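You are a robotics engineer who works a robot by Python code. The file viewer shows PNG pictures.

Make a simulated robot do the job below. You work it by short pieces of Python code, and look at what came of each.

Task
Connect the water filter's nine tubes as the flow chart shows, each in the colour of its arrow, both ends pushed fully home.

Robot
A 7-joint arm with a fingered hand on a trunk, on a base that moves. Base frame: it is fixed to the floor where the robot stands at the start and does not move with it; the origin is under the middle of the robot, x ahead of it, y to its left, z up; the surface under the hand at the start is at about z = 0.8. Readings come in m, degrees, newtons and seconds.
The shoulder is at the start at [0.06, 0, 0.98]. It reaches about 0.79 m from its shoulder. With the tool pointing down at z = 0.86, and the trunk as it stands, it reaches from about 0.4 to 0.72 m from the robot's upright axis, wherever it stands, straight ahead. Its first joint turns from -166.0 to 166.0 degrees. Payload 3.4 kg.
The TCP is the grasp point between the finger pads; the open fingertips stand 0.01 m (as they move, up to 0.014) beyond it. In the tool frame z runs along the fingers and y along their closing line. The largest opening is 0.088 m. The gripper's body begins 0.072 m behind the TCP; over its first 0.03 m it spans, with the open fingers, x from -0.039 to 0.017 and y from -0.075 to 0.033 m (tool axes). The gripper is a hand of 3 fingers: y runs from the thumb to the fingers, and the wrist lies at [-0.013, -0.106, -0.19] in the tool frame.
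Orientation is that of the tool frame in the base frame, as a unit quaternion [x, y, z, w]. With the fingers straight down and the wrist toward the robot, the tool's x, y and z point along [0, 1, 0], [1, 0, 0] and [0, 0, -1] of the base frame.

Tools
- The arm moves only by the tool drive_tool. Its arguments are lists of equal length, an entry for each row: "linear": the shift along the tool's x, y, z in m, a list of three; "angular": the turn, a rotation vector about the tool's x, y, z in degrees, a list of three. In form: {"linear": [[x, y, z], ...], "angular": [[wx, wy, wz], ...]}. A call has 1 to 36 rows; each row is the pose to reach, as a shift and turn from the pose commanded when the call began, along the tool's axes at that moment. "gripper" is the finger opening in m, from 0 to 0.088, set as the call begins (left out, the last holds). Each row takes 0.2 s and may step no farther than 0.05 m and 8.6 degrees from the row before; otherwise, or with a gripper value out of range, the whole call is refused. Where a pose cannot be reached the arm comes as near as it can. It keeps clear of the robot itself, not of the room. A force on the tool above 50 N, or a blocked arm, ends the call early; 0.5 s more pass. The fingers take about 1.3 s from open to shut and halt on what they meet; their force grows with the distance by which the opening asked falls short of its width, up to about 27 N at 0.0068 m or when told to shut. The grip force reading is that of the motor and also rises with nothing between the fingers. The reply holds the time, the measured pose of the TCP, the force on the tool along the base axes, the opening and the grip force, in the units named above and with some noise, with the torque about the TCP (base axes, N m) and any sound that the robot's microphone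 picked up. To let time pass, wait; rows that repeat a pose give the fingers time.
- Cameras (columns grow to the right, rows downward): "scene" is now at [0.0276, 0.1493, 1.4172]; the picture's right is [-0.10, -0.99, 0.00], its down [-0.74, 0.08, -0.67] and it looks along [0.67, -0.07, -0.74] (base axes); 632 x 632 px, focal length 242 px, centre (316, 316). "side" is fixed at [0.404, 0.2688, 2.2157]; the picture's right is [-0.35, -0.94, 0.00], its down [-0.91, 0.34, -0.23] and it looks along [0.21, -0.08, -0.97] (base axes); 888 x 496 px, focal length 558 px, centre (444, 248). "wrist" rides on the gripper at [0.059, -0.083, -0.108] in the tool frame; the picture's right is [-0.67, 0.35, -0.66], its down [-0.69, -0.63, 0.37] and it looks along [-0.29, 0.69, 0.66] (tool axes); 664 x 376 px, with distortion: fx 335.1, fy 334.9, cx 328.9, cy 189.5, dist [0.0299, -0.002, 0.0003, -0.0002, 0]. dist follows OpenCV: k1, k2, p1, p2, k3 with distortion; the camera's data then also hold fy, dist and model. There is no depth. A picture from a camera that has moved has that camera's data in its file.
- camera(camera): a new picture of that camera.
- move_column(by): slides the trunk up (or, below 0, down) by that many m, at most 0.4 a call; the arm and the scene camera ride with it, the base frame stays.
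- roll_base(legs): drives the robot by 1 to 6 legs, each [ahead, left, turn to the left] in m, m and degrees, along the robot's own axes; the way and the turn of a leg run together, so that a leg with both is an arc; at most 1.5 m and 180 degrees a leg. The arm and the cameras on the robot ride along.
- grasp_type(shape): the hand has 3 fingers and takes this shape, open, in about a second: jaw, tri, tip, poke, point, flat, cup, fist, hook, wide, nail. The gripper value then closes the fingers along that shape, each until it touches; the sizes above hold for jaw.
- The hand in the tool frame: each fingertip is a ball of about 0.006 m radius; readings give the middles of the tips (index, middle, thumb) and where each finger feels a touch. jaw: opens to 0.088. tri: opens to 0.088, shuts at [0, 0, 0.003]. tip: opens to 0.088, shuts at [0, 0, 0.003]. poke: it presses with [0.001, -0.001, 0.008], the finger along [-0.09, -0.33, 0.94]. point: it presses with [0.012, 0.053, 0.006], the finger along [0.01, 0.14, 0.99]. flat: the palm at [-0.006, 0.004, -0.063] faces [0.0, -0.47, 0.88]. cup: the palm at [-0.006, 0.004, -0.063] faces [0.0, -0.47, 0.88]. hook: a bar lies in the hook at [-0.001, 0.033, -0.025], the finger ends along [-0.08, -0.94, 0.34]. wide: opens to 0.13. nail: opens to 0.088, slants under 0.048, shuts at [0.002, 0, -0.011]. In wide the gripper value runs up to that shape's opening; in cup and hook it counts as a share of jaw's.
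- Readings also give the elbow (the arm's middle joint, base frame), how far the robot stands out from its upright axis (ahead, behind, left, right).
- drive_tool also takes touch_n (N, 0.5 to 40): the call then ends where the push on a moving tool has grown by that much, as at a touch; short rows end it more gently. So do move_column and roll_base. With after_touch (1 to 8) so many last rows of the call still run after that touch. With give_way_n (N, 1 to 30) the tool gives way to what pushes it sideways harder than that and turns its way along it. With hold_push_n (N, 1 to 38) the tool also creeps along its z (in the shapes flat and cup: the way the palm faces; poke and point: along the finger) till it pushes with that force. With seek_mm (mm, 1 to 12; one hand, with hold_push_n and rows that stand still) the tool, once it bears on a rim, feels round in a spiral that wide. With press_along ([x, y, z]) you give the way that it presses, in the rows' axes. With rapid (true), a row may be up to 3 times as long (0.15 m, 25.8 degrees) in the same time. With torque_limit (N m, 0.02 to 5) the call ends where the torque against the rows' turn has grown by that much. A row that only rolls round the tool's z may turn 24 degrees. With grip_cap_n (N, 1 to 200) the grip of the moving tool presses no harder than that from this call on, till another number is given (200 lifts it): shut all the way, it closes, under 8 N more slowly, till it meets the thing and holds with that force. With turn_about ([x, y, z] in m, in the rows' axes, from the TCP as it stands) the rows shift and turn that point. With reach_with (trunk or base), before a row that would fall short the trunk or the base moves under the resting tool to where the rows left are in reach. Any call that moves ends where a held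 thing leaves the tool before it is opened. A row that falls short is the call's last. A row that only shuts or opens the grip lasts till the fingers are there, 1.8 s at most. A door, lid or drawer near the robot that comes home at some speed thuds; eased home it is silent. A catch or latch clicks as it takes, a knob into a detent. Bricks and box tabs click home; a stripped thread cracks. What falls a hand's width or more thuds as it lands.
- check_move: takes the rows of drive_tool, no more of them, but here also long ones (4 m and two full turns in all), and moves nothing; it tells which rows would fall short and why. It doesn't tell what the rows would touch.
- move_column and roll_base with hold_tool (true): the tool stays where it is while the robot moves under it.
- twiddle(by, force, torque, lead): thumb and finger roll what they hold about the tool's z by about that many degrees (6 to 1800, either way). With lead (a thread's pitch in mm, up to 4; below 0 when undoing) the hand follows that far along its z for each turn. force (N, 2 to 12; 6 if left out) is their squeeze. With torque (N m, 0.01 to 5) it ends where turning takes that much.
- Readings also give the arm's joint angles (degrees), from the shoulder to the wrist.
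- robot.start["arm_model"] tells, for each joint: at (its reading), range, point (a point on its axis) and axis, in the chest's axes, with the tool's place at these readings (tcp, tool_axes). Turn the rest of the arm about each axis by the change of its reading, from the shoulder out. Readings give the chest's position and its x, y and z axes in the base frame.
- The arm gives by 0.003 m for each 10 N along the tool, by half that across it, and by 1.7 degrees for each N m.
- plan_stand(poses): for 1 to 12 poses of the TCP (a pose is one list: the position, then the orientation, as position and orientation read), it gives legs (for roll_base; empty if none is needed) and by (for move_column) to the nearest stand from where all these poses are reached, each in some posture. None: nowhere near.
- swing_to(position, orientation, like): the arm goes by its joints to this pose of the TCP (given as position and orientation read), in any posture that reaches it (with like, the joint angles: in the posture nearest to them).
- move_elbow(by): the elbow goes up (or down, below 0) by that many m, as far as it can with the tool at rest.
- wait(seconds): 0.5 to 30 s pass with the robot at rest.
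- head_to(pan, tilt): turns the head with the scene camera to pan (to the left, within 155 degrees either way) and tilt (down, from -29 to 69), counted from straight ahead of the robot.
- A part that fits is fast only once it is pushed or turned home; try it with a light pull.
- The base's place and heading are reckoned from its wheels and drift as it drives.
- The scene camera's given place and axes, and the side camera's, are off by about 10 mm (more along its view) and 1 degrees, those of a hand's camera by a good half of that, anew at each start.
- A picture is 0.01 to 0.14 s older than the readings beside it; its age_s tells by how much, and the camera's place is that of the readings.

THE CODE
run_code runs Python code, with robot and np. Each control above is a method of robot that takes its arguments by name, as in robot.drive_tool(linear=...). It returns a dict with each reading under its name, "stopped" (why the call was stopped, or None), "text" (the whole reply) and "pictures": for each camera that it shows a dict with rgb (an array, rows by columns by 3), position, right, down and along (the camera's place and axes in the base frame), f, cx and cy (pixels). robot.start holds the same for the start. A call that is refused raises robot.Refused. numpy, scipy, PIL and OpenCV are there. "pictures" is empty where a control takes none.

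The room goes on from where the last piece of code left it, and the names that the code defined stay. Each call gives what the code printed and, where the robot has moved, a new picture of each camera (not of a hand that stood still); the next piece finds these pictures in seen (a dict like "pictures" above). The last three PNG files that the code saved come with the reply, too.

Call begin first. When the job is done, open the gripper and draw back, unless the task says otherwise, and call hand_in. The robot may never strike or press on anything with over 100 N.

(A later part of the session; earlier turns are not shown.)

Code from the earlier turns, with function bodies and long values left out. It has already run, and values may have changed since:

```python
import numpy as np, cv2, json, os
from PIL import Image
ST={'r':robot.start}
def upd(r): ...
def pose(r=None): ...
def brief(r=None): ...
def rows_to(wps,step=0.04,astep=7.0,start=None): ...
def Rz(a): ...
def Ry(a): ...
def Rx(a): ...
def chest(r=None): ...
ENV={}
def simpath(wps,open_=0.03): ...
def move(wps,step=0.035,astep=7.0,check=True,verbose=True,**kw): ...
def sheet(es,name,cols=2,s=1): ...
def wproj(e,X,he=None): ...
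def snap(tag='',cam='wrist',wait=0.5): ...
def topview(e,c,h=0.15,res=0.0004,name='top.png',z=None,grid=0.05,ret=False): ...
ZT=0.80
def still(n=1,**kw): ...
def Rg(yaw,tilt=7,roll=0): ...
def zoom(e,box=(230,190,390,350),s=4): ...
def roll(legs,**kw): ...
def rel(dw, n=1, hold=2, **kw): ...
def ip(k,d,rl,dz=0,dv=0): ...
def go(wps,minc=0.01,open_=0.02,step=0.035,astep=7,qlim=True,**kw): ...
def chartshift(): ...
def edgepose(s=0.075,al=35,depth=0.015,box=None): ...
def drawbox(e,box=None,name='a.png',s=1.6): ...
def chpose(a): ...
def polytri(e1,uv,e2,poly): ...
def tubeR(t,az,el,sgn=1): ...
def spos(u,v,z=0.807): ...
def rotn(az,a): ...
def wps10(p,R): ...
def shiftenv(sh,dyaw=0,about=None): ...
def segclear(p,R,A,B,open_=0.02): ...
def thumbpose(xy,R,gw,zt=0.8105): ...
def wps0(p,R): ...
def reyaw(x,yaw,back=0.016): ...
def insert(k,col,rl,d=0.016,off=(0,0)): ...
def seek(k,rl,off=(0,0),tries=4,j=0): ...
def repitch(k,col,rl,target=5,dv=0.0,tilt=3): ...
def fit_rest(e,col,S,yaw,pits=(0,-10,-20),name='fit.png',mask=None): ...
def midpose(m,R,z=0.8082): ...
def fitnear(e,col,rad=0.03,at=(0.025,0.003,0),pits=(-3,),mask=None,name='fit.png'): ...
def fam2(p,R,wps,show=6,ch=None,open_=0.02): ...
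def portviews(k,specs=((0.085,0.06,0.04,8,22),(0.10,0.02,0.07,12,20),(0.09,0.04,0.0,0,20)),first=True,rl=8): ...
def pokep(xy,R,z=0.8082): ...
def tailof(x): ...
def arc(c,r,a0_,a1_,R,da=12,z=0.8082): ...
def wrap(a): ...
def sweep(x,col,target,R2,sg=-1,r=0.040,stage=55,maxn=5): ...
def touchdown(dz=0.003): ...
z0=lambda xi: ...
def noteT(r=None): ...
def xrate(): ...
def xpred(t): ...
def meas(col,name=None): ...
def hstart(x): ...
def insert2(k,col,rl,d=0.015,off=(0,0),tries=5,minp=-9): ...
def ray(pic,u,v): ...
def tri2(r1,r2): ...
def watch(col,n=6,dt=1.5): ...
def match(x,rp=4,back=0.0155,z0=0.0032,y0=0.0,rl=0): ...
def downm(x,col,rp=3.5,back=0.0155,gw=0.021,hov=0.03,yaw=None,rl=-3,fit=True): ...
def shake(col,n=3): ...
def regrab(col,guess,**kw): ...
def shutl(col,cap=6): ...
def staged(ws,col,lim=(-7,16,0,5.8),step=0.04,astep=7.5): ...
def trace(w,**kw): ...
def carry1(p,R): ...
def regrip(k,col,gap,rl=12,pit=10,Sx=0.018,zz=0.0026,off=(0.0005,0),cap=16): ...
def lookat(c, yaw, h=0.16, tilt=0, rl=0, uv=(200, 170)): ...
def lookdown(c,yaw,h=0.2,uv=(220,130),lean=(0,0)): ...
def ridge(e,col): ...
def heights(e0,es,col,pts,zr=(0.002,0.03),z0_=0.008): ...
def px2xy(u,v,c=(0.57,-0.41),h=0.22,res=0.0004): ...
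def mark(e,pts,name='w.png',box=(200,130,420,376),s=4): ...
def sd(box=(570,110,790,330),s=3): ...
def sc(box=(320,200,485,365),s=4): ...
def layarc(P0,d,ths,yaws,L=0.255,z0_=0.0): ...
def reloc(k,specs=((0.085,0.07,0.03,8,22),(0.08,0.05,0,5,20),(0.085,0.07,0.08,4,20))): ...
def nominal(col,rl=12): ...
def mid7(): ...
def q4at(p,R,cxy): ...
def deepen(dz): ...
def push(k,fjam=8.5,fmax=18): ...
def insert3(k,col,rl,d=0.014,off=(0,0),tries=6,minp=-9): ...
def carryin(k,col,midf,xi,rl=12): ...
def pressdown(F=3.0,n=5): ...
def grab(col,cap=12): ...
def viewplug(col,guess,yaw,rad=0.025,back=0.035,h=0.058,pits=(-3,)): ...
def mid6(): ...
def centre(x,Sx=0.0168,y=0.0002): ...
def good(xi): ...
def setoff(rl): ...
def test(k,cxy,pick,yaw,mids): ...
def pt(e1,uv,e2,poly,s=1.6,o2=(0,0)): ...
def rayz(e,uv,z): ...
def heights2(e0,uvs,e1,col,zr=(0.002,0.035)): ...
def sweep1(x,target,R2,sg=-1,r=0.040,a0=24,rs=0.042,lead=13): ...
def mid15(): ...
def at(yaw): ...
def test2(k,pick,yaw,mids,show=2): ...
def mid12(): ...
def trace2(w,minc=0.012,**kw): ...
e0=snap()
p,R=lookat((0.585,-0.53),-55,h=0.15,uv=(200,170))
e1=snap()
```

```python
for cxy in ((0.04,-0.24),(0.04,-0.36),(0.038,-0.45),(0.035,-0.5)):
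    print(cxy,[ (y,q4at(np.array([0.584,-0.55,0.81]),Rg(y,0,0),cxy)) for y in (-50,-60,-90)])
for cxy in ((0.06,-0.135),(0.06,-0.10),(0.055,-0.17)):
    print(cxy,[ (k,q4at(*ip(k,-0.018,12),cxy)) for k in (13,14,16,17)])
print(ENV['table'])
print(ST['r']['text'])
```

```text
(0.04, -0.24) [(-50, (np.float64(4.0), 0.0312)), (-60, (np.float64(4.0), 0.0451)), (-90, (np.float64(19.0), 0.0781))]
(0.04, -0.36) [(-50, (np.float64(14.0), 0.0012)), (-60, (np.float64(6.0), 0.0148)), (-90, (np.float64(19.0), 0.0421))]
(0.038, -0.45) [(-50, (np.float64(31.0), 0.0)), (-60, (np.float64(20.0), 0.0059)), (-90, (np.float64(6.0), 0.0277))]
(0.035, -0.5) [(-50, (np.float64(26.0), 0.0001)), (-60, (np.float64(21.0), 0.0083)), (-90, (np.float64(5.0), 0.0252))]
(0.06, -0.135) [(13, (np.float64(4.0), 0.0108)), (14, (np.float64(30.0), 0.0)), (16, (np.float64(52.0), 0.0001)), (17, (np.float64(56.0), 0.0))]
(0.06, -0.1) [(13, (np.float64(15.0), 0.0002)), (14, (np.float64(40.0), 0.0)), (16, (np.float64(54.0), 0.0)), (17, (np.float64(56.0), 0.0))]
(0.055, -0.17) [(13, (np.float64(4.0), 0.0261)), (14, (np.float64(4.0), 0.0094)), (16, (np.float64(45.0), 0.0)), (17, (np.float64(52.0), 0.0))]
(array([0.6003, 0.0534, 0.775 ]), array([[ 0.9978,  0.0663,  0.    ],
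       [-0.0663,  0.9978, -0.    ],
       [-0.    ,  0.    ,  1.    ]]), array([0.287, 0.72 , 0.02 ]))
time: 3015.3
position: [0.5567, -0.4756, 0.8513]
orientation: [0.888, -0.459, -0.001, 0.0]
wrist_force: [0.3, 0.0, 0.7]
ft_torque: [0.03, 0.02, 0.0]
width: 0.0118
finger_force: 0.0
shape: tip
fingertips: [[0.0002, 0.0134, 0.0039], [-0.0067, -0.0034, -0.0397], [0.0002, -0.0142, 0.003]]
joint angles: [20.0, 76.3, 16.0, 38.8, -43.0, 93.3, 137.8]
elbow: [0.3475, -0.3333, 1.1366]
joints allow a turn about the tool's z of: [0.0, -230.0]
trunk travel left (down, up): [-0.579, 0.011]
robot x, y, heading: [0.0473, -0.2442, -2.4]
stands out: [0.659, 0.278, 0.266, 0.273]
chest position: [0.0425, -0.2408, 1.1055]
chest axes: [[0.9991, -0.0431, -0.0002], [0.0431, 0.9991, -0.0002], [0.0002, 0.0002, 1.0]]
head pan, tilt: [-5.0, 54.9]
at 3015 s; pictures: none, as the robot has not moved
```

```python
go([((0.52,-0.42,0.98),Rg(-35,0,0))],qlim=False)
roll([[-0.005,-0.17,0]])
cp,cR=chest()
print([(y,t,q4at(np.array([0.586,-0.553,0.81]),Rg(y,t,0),cp[:2])) for y in (-40,-50) for t in (0,10)])
p,R=lookdown((0.595,-0.53),-25,h=0.19,uv=(210,150))
print(p,simpath([(p,R)]))
go([(p,R)],qlim=False)
e0=snap(); topview(e0,(0.59,-0.52),h=0.07,res=0.0002,grid=0.02); brief()
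```

```text
roll stop: None None
chest [ 0.0293 -0.4082  1.1053] hdg -2.49
[(-40, 0, (np.float64(33.0), 0.0)), (-40, 10, (np.float64(53.0), 0.0)), (-50, 0, (np.float64(21.0), 0.007)), (-50, 10, (np.float64(40.0), 0.0))]
[ 0.5372 -0.4989  0.8621] ({'table': 0.0446, 'unit': 0.2478, 'chart': 0.2682}, 0.0, array([ 38.,  48.,  34.,  92., -31.,  51., 119.]), 34.4)
t 3021.8 p [ 0.5391 -0.4994  0.8633] x [ 0.91  -0.412 -0.042] z [ 0.223  0.574 -0.788] F [-1.1, -0.1, -1.0] w 0.0118 gf 0.0 q [37.7, 48.6, 33.2, 91.5, -29.9, 51.5, 118.2] stop None
at 3022 s; pictures: scene, wrist, side, top.png
```

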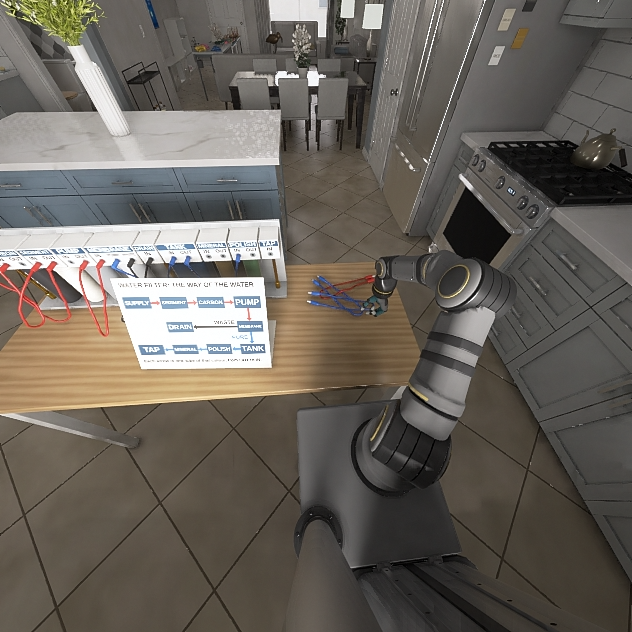

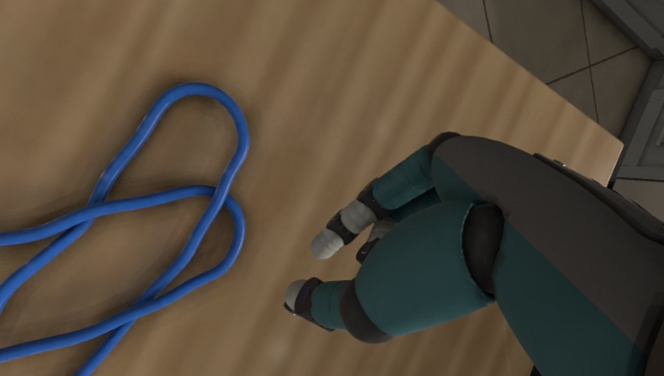

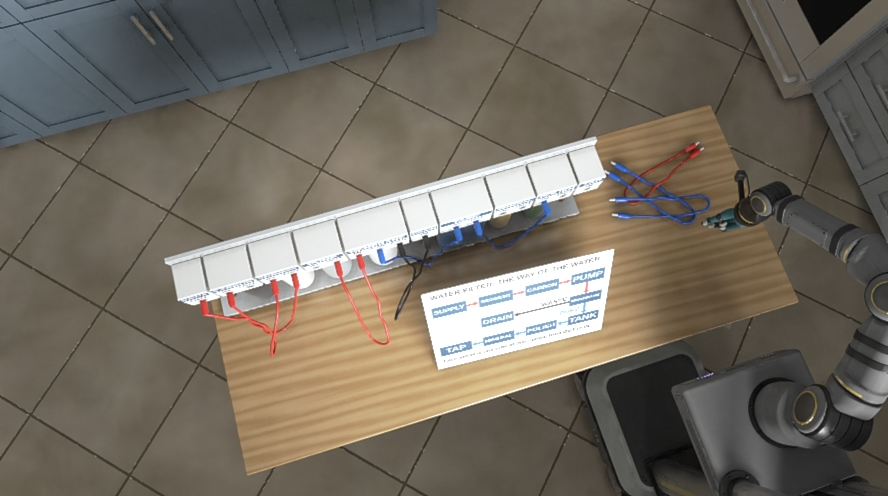

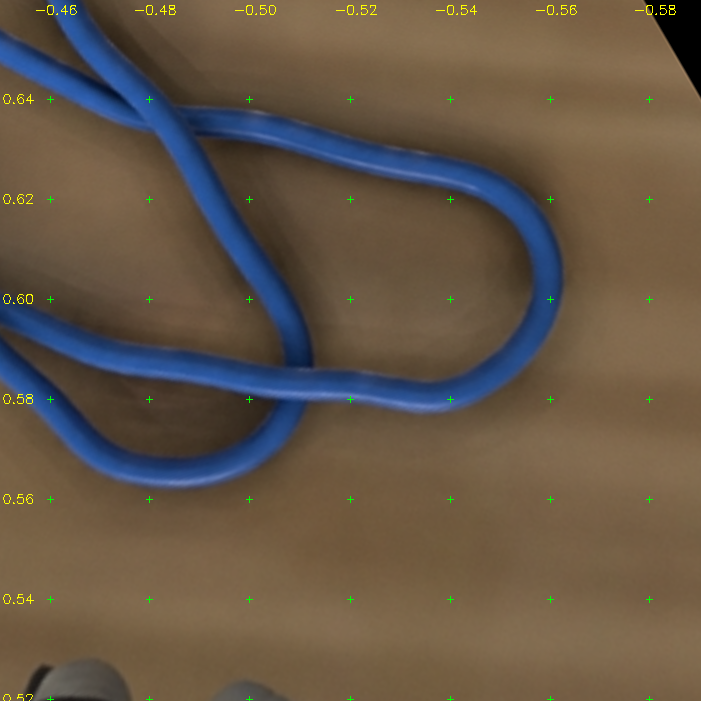

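```python
R=Rg(-48,10,0);c=np.array([0.587,-0.5495,0.8065]);p=c-R[:,2]*0.0035
w=[(p+[0,0,0.045],R),(p+[0,0,0.016],R)];print(simpath(w+[(p,R)]))
move(w);e1=snap()
heights2(e0,[(240,155),(244,140),(241,122),(232,106),(220,96),(205,90)],e1,'b')
im=e1['pic']['rgb'].copy();uv=wproj(e1,np.array([0.587,-0.5495,0.8102]));print(uv)
cv2.drawMarker(im,(int(uv[0]),int(uv[1])),(0,255,0),0,8,1)
Image.fromarray(cv2.resize(im[150:370,170:420],None,fx=3,fy=3,interpolation=cv2.INTER_CUBIC)).save('a.png')
```

```text
({'table': 0.0034, 'unit': 0.1563, 'chart': 0.2047}, 0.0001, array([  6.,  79.,  12.,  43., -43.,  85., 152.]), 20.1)
t 3024.1 p [ 0.5811 -0.5475  0.8259] x [ 0.662 -0.731  0.17 ] z [ 0.115 -0.125 -0.986] F [-0.1, 0.5, 0.2] w 0.0118 gf 0.0 q [5.4, 74.3, 10.0, 47.9, -41.4, 84.1, 151.9] stop None
(240, 155) []
(244, 140) []
(241, 122) [([0.5869, -0.55, 0.811], 5.8)]
(232, 106) [([0.5937, -0.5559, 0.811], 5.8)]
(220, 96) [([0.6007, -0.5579, 0.8135], 6.1)]
(205, 90) [([0.6084, -0.5586, 0.807], 3.9), ([0.6083, -0.5583, 0.809], 4.0), ([0.6081, -0.5579, 0.812], 4.2), ([0.608, -0.5575, 0.815], 4.7), ([0.6076, -0.5566, 0.8205], 6.1)]
[292.4074 276.6769]
at 3025 s; pictures: scene, wrist, side, a.png
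```

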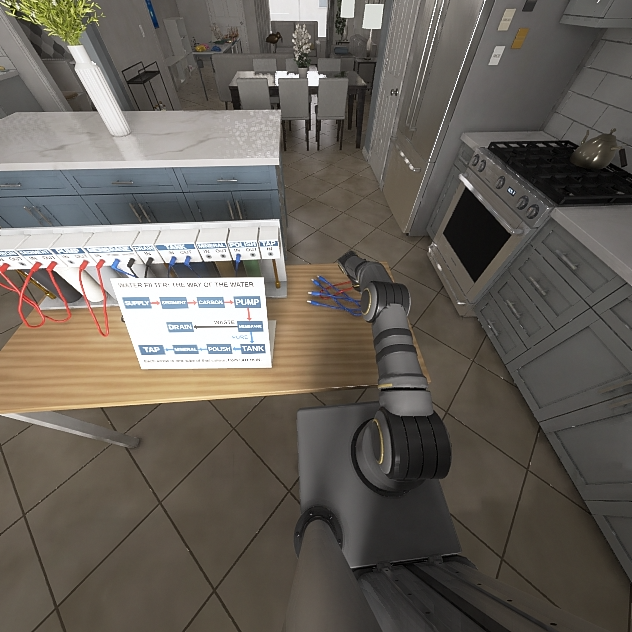

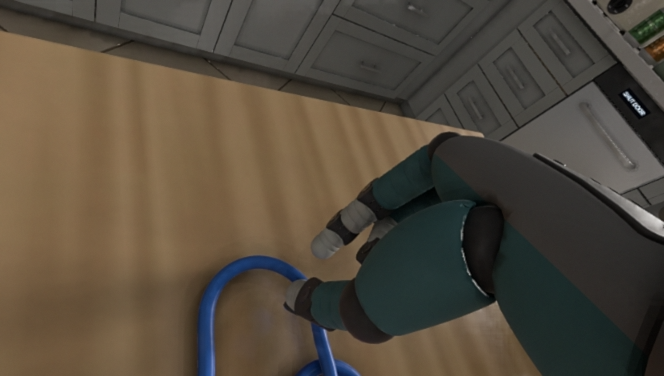

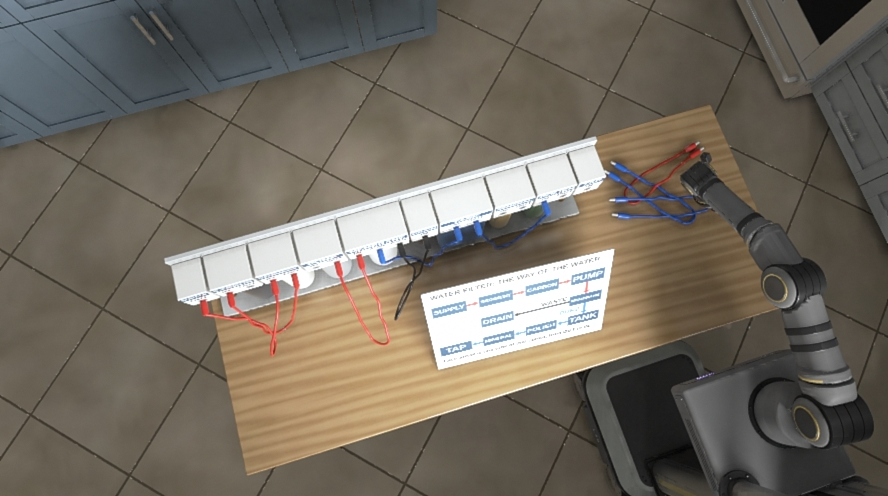

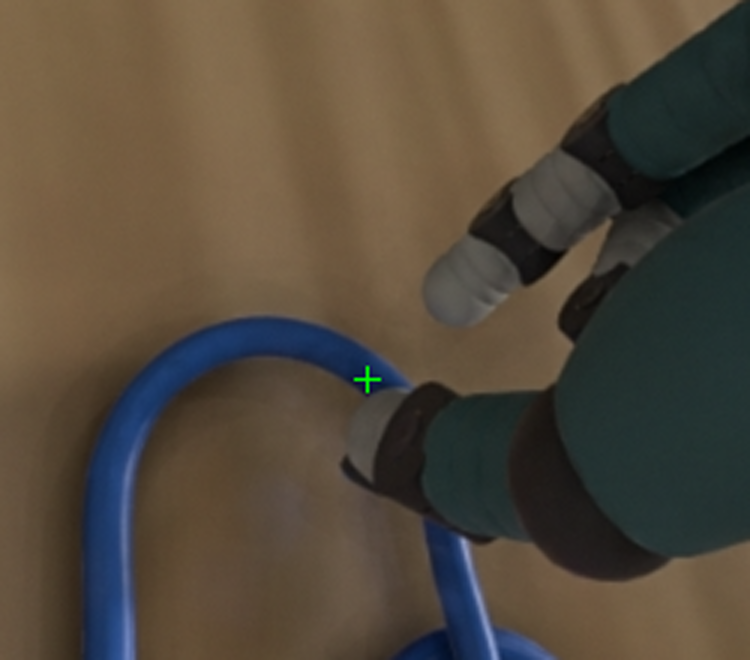

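```python
print(pose()[0],p)
move([(p+[0,0,0.010],R)],verbose=False);still(2);print(pose()[0])
lin,ang=rows_to([(p-[0,0,0.002],R)],0.002,4);r=upd(robot.drive_tool(linear=lin,angular=ang,touch_n=2.0));brief()
if r['stopped']: rel([0,0,0.0006],1,1)
e=snap();mark(e,[(0.587,-0.5495,0.8105)]);brief();print(r.get('touch'))
```

```text
[ 0.5811 -0.5474  0.826 ] [ 0.5866 -0.549   0.8099]
[ 0.5876 -0.5467  0.8189]
t 3027.8 p [ 0.5905 -0.5507  0.8103] x [ 0.657 -0.735  0.17 ] z [ 0.11  -0.13  -0.985] F [-0.1, -0.8, 0.4] w 0.0145 gf 0.0 q [4.5, 80.9, 9.4, 38.1, -41.2, 86.5, 149.9] stop stopped in row 6: the force on the tool changed by as much as was asked; the commanded pose now lies on the row's line, as far along as the tool got
t 3028.8 p [ 0.5922 -0.5533  0.811 ] x [ 0.657 -0.735  0.17 ] z [ 0.11  -0.13  -0.985] F [0.4, 0.2, -0.4] w 0.0146 gf 0.1 q [4.6, 80.7, 9.3, 38.3, -41.2, 86.6, 149.8] stop None
None
at 3029 s; pictures: scene, wrist, side, w.png
```

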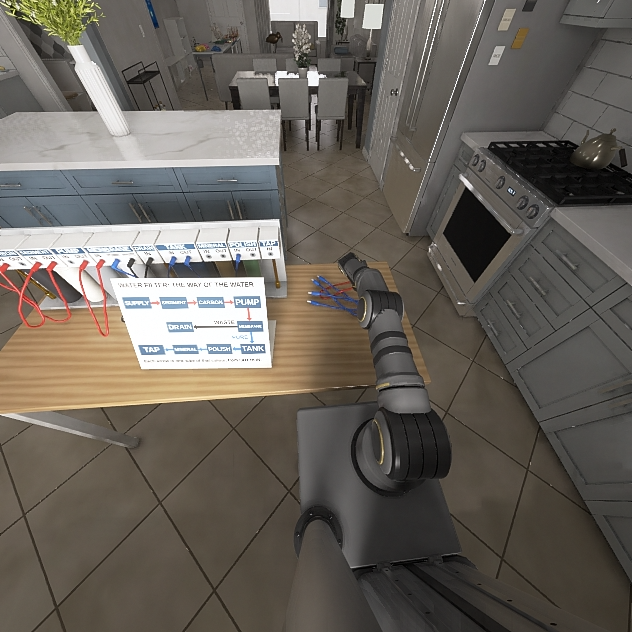

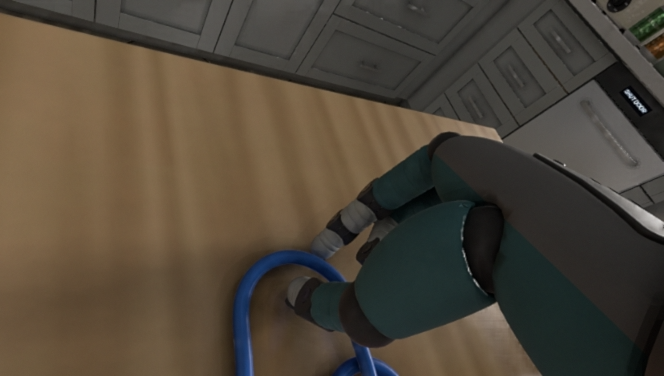

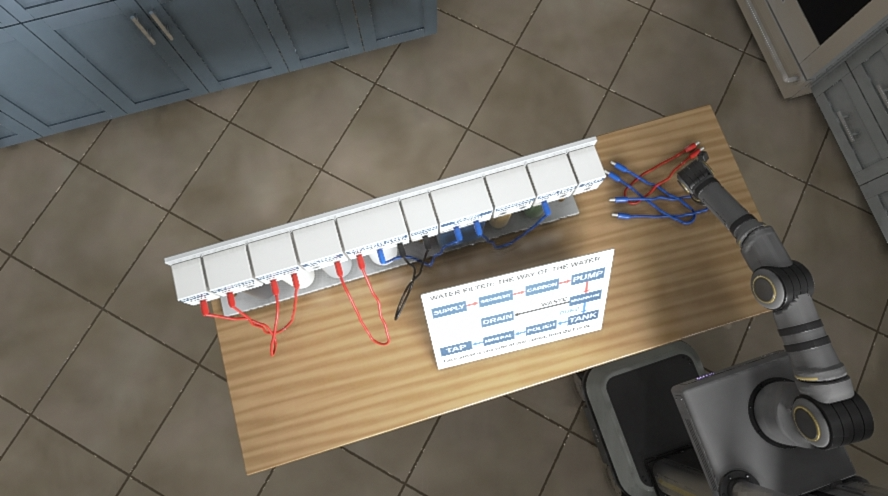

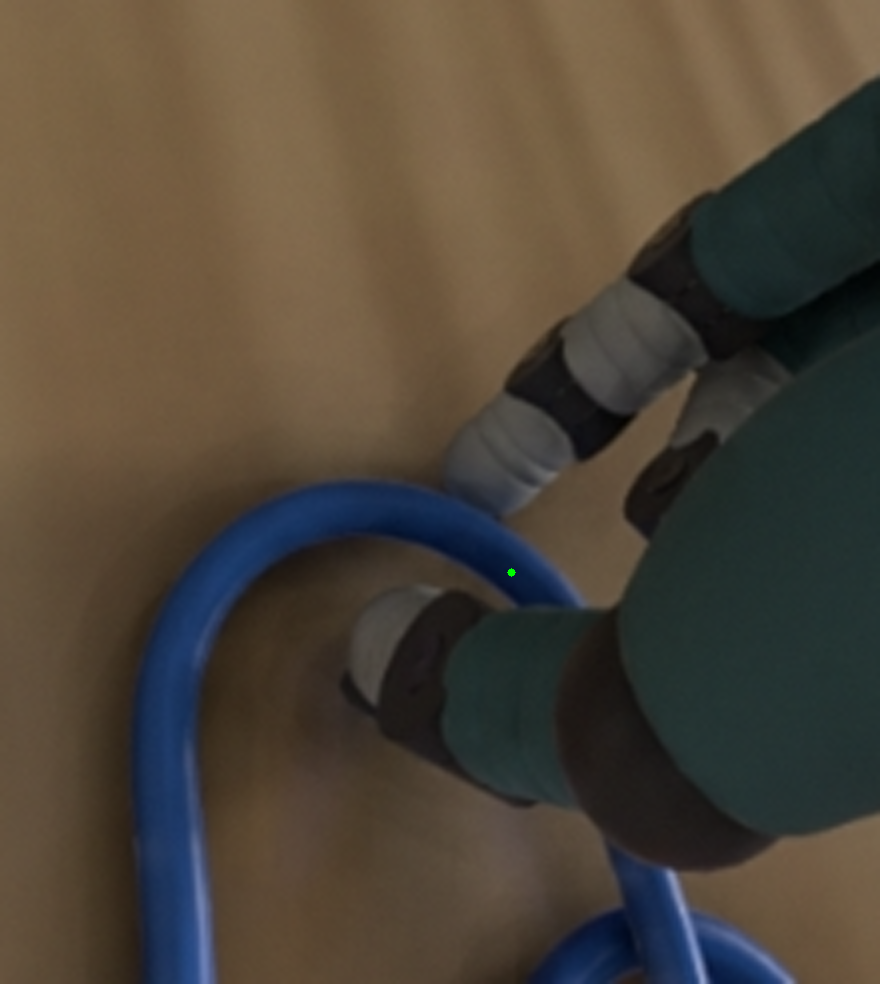

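```python
rel([0,0,-0.0005],1,0)
r=still(4,gripper=0,grip_cap_n=6);print(r.get('touch'),r['width'],r['fingertips'])
e=snap()
rel([0,0,0.012],3,0);r=rel([-0.002,-0.005,0.025],3,1);print(r.get('touch'),r['width']);e2=snap()
sheet([zoom(e,(200,150,420,370),2),zoom(e2,(200,150,420,370),2)],'a.png',2);brief()
```

```text
None 0.0 [[0.0022, 0.0059, 0.004], [-0.006, -0.0033, -0.0469], [0.0014, -0.0091, 0.0042]]
None 0.0
t 3035.2 p [ 0.5877 -0.5553  0.8469] x [ 0.657 -0.734  0.172] z [ 0.108 -0.134 -0.985] F [-0.1, -0.9, -1.1] w 0.0 gf 6.6 q [5.4, 73.5, 9.0, 44.9, -40.6, 86.9, 149.4] stop None
at 3036 s; pictures: scene, wrist, side, a.png
```

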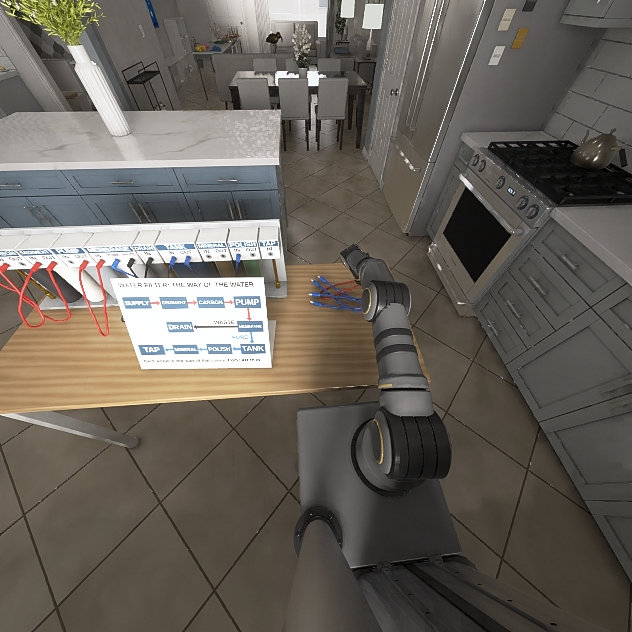

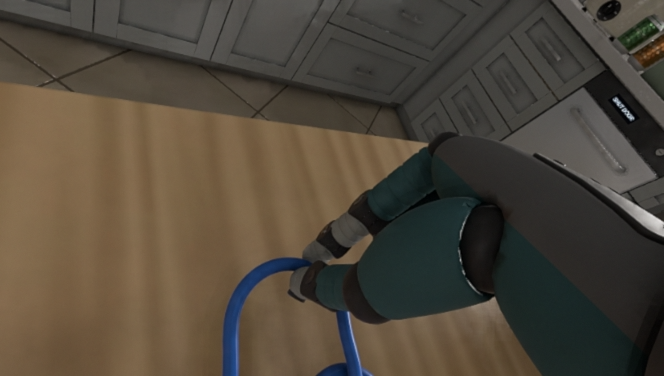

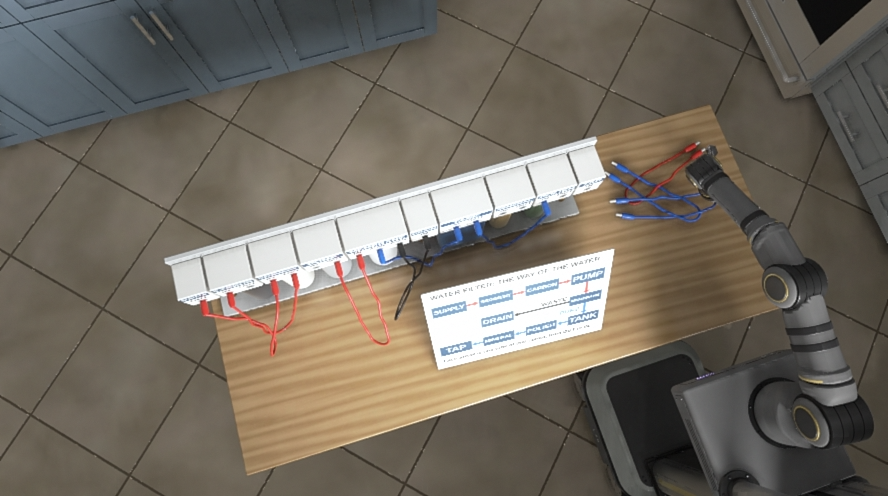

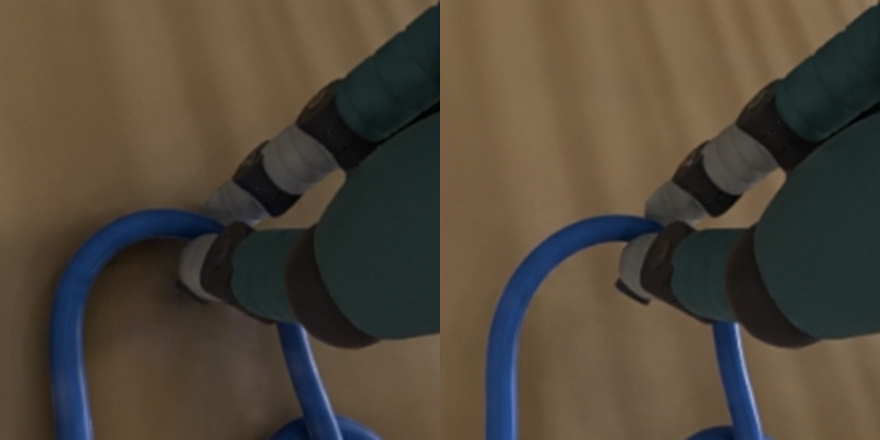

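```python
ims=[]
R=pose()[1]
for P in ((0.582,-0.572,0.89),(0.578,-0.578,0.935),(0.575,-0.575,0.975)):
    move([(np.array(P),R)],step=0.008,verbose=False);upd(robot.wait(seconds=0.5))
    ims+= [sd((590,110,770,260),3),sc((290,225,410,325),4.5)]
sheet(ims,'a.png',2);brief()
```

```text
t 3045.6 p [ 0.5734 -0.5758  0.975 ] x [ 0.658 -0.733  0.173] z [ 0.111 -0.132 -0.985] F [0.1, -1.1, -1.2] w 0.0 gf 6.1 q [7.5, 54.9, 7.6, 54.4, -38.5, 93.2, 142.6] stop None
at 3047 s; pictures: scene, wrist, side, a.png
```

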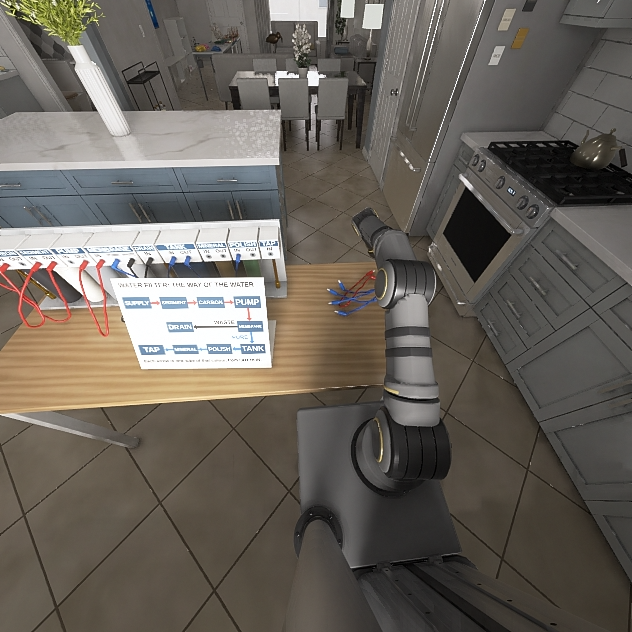

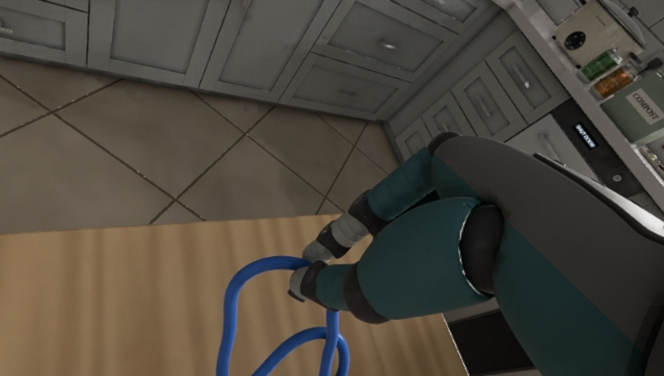

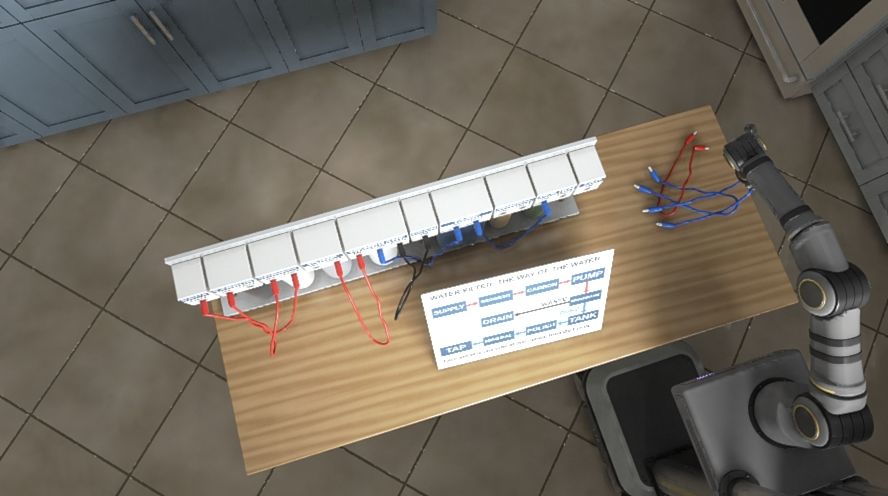

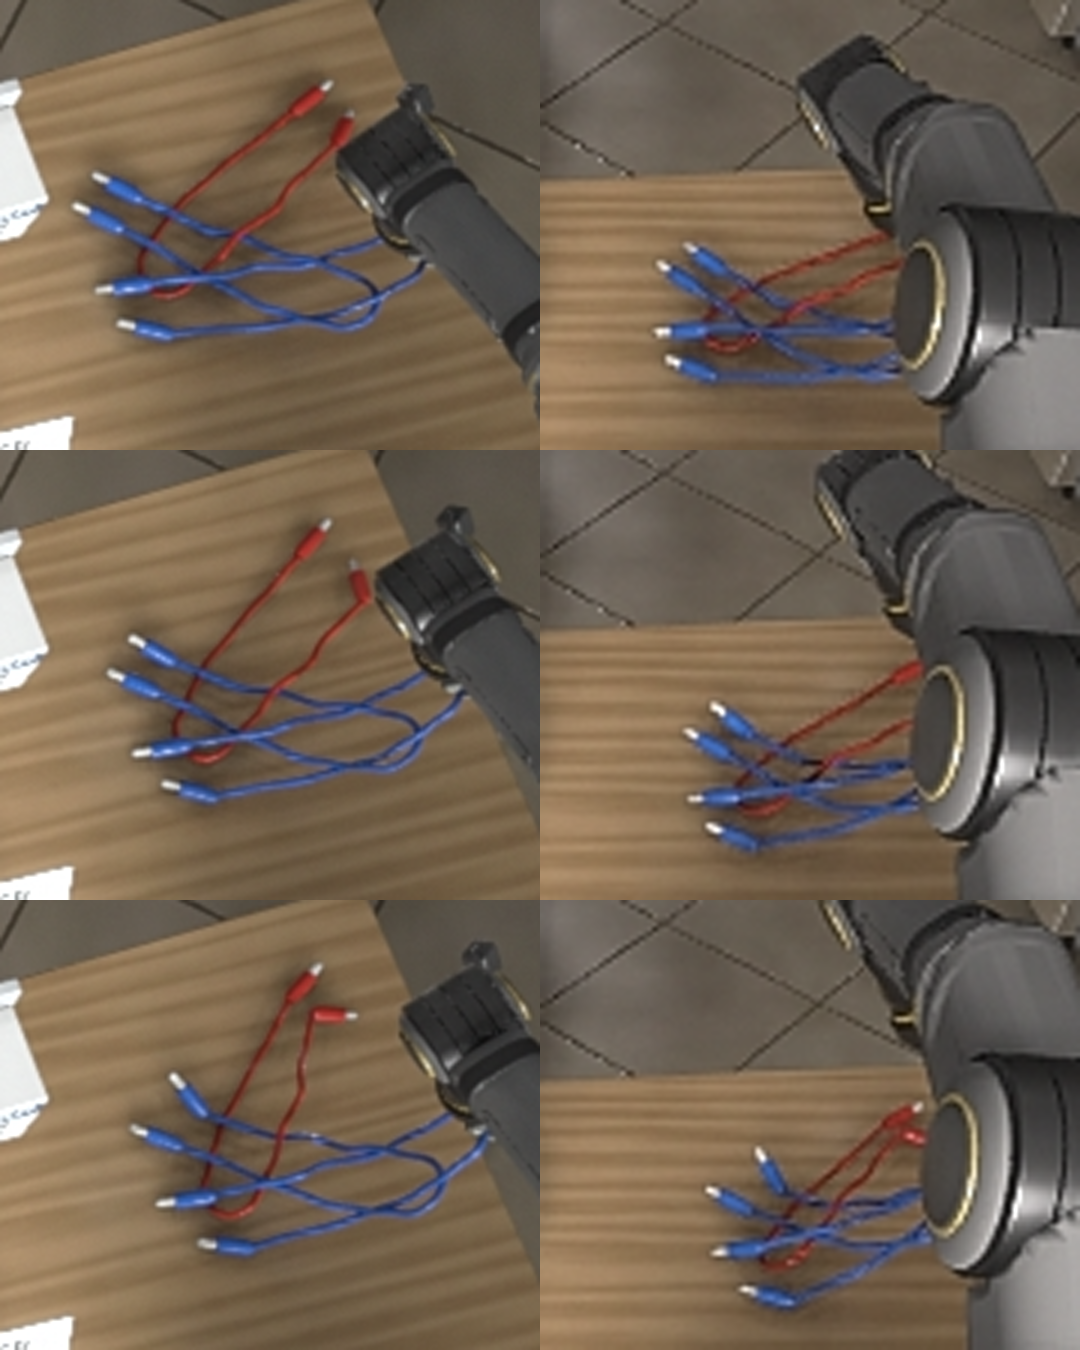

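```python
ims=[]
R0_=pose()[1]
for P,a in (((0.59,-0.54,1.005),12),((0.60,-0.505,1.035),24),((0.605,-0.48,1.06),30)):
    w=[(np.array(P),Rx(-a)@R0_)];s=simpath(w);print(s);assert min(s[0].values())>0.01 and s[1]<0.002
    move(w,step=0.008,astep=2.5,verbose=False);upd(robot.wait(seconds=0.5))
    ims+= [sd((590,110,770,260),3),sc((290,225,410,325),4.5)]
sheet(ims,'a.png',2);brief()
```

```text
({'table': 0.179, 'unit': 0.1341, 'chart': 0.1919}, 0.0, array([ -2.,  59.,   4.,  46., -45., 102., 148.]), 13.0)
({'table': 0.2064, 'unit': 0.0786, 'chart': 0.1387}, 0.0001, array([-11.,  67.,  -1.,  32., -51., 112., 148.]), 3.1)
({'table': 0.2347, 'unit': 0.0585, 'chart': 0.0966}, 0.0049, array([-25.,  79., -65.,  23.,   0., 113., 135.]), 2.0)
Traceback (most recent call last):
  File "code469", line 4, in <module>
    w=[(np.array(P),Rx(-a)@R0_)];s=simpath(w);print(s);assert min(s[0].values())>0.01 and s[1]<0.002
                                                              ^^^^^^^^^^^^^^^^^^^^^^^^^^^^^^^^^^^^^^
AssertionError
at 3057 s; pictures: scene, wrist, side
```

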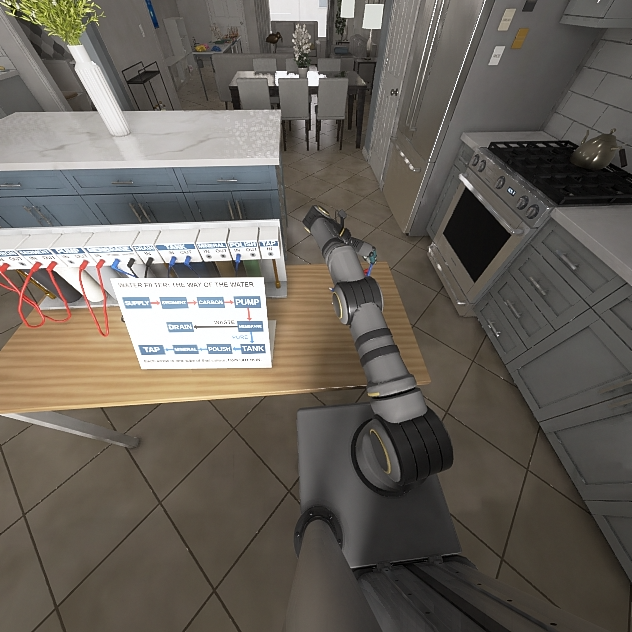

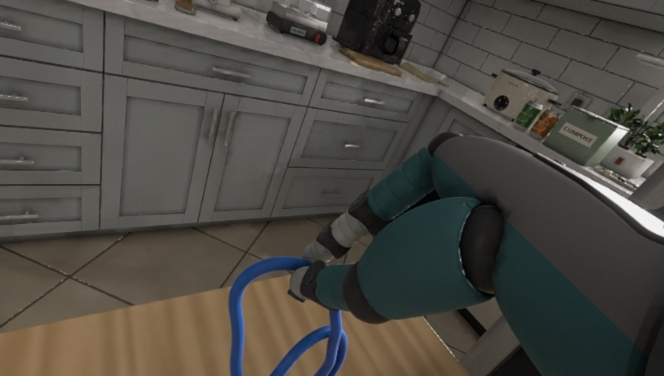

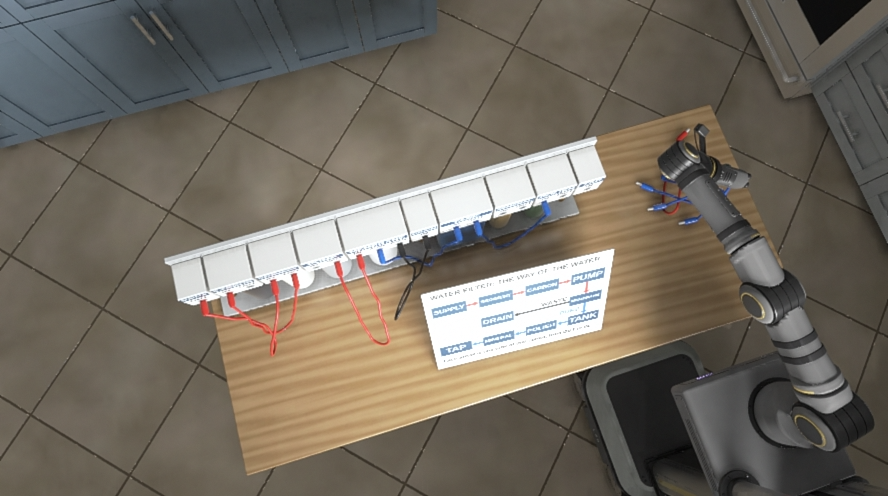

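```python
sheet(ims,'a.png',2);brief()
e=snap();Image.fromarray(zoom(e,(180,220,420,376),4)).save('b.png')
```

```text
t 3055.4 p [ 0.6008 -0.5053  1.0314] x [ 0.657 -0.603  0.452] z [ 0.105 -0.521 -0.847] F [0.2, 0.3, -0.8] w 0.0 gf 5.9 q [-10.6, 68.8, -1.6, 29.3, -50.5, 112.7, 146.7] stop None
at 3059 s; pictures: scene, wrist, side, a.png, b.png
```

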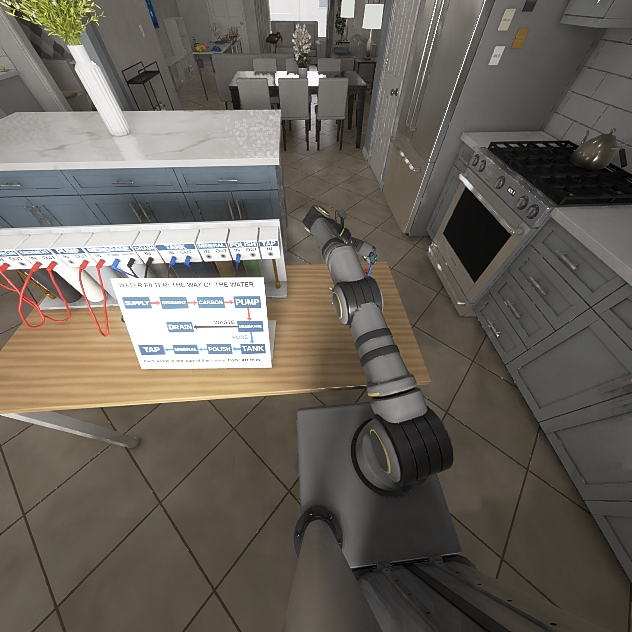

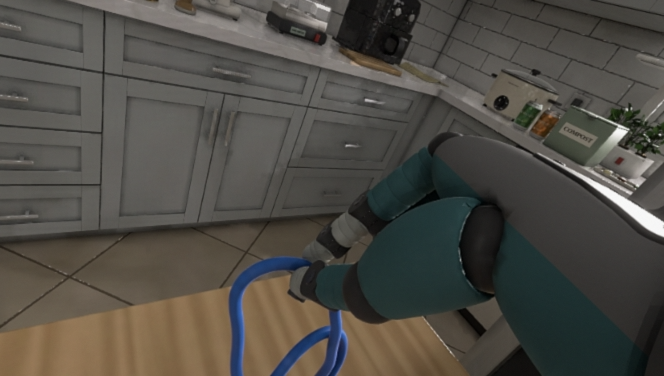

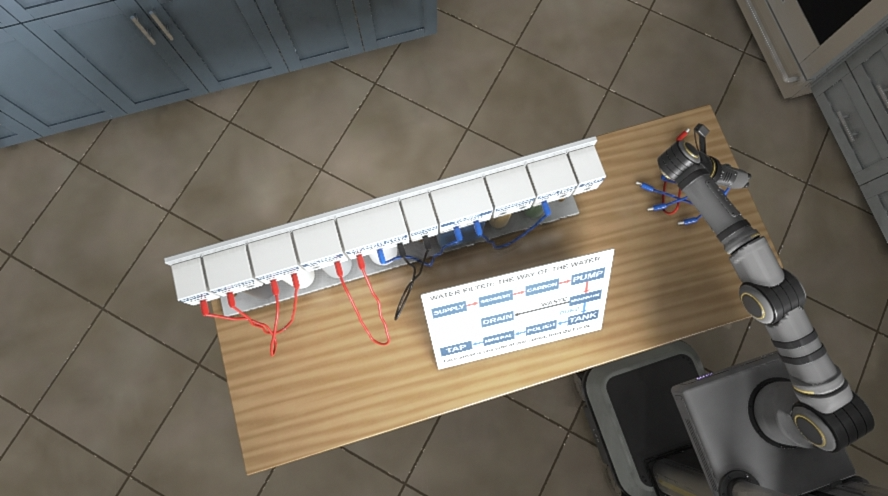

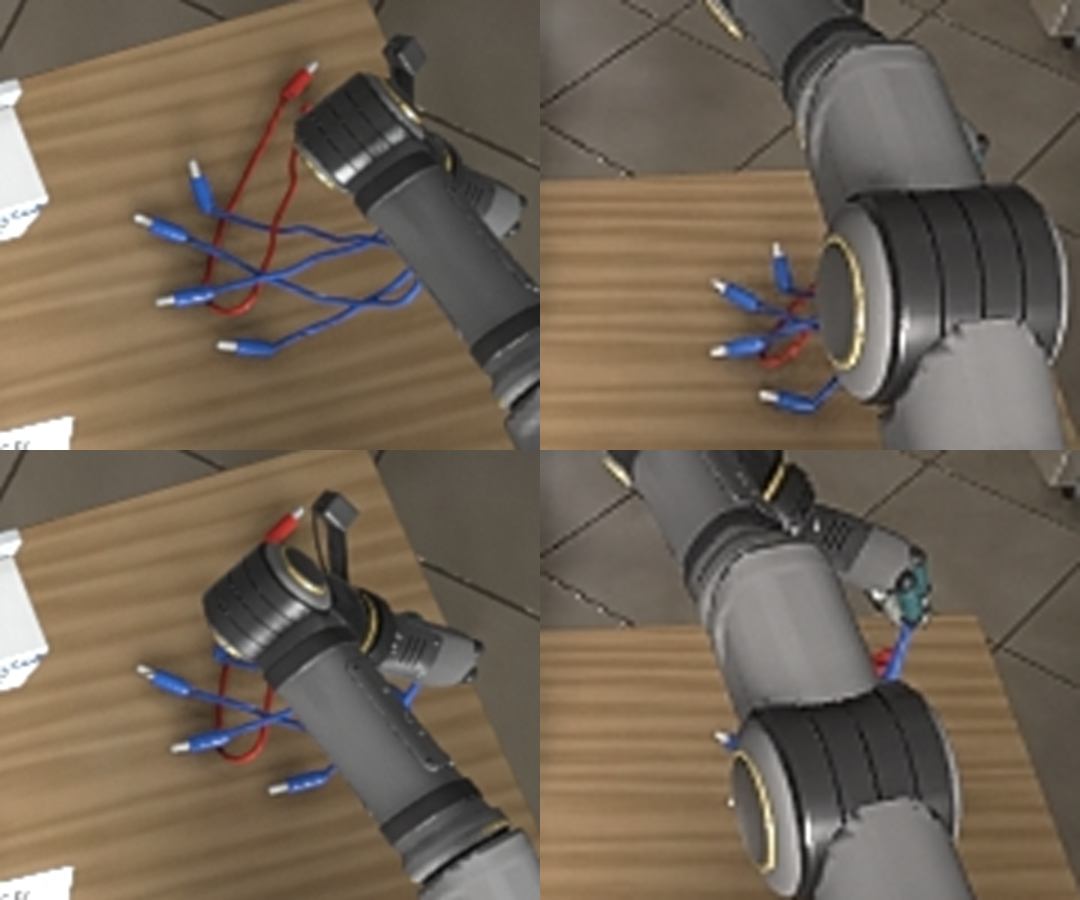

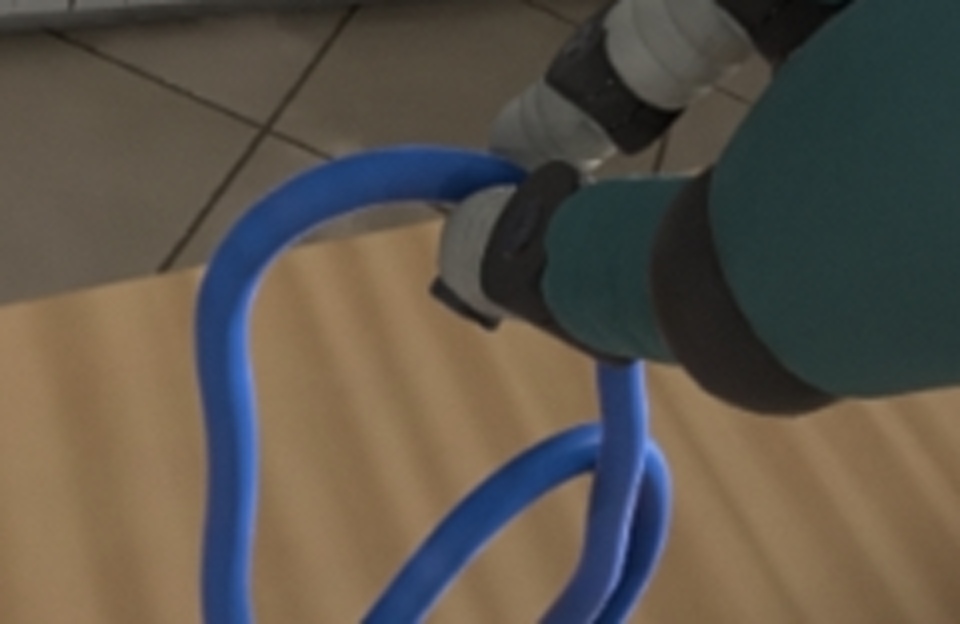

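```python
ims=[]
for P,a,dl in (((0.61,-0.495,1.05),20,20),((0.625,-0.475,1.075),20,45),((0.625,-0.465,1.10),20,70)):
    w=[(np.array(P),Rz(dl)@Rx(-a)@R0_)];s=simpath(w);print(s);assert min(s[0].values())>0.01 and s[1]<0.002
    move(w,step=0.008,astep=4,verbose=False);upd(robot.wait(seconds=0.5))
    ims+= [sd((590,110,770,260),3),sc((290,225,410,325),4.5)]
sheet(ims,'a.png',2);brief()
```

```text
({'table': 0.2259, 'unit': 0.0822, 'chart': 0.1383}, 0.0002, array([-11.,  47.,   1.,  62., -54.,  91., 145.]), 8.7)
({'table': 0.2476, 'unit': 0.1219, 'chart': 0.1387}, 0.0, array([ -8.,  32.,   7.,  82., -64.,  72., 137.]), 26.6)
({'table': 0.2704, 'unit': 0.1549, 'chart': 0.1519}, 0.0, array([ -3.,  17.,   8.,  99., -69.,  47., 126.]), 36.0)
t 3067.5 p [ 0.624  -0.4648  1.0992] x [0.816 0.404 0.414] z [ 0.472 -0.052 -0.88 ] F [-0.3, -0.2, -0.6] w 0.0 gf 5.6 q [-3.2, 17.2, 7.1, 99.3, -68.9, 46.9, 125.7] stop None
at 3068 s; pictures: scene, wrist, side, a.png
```

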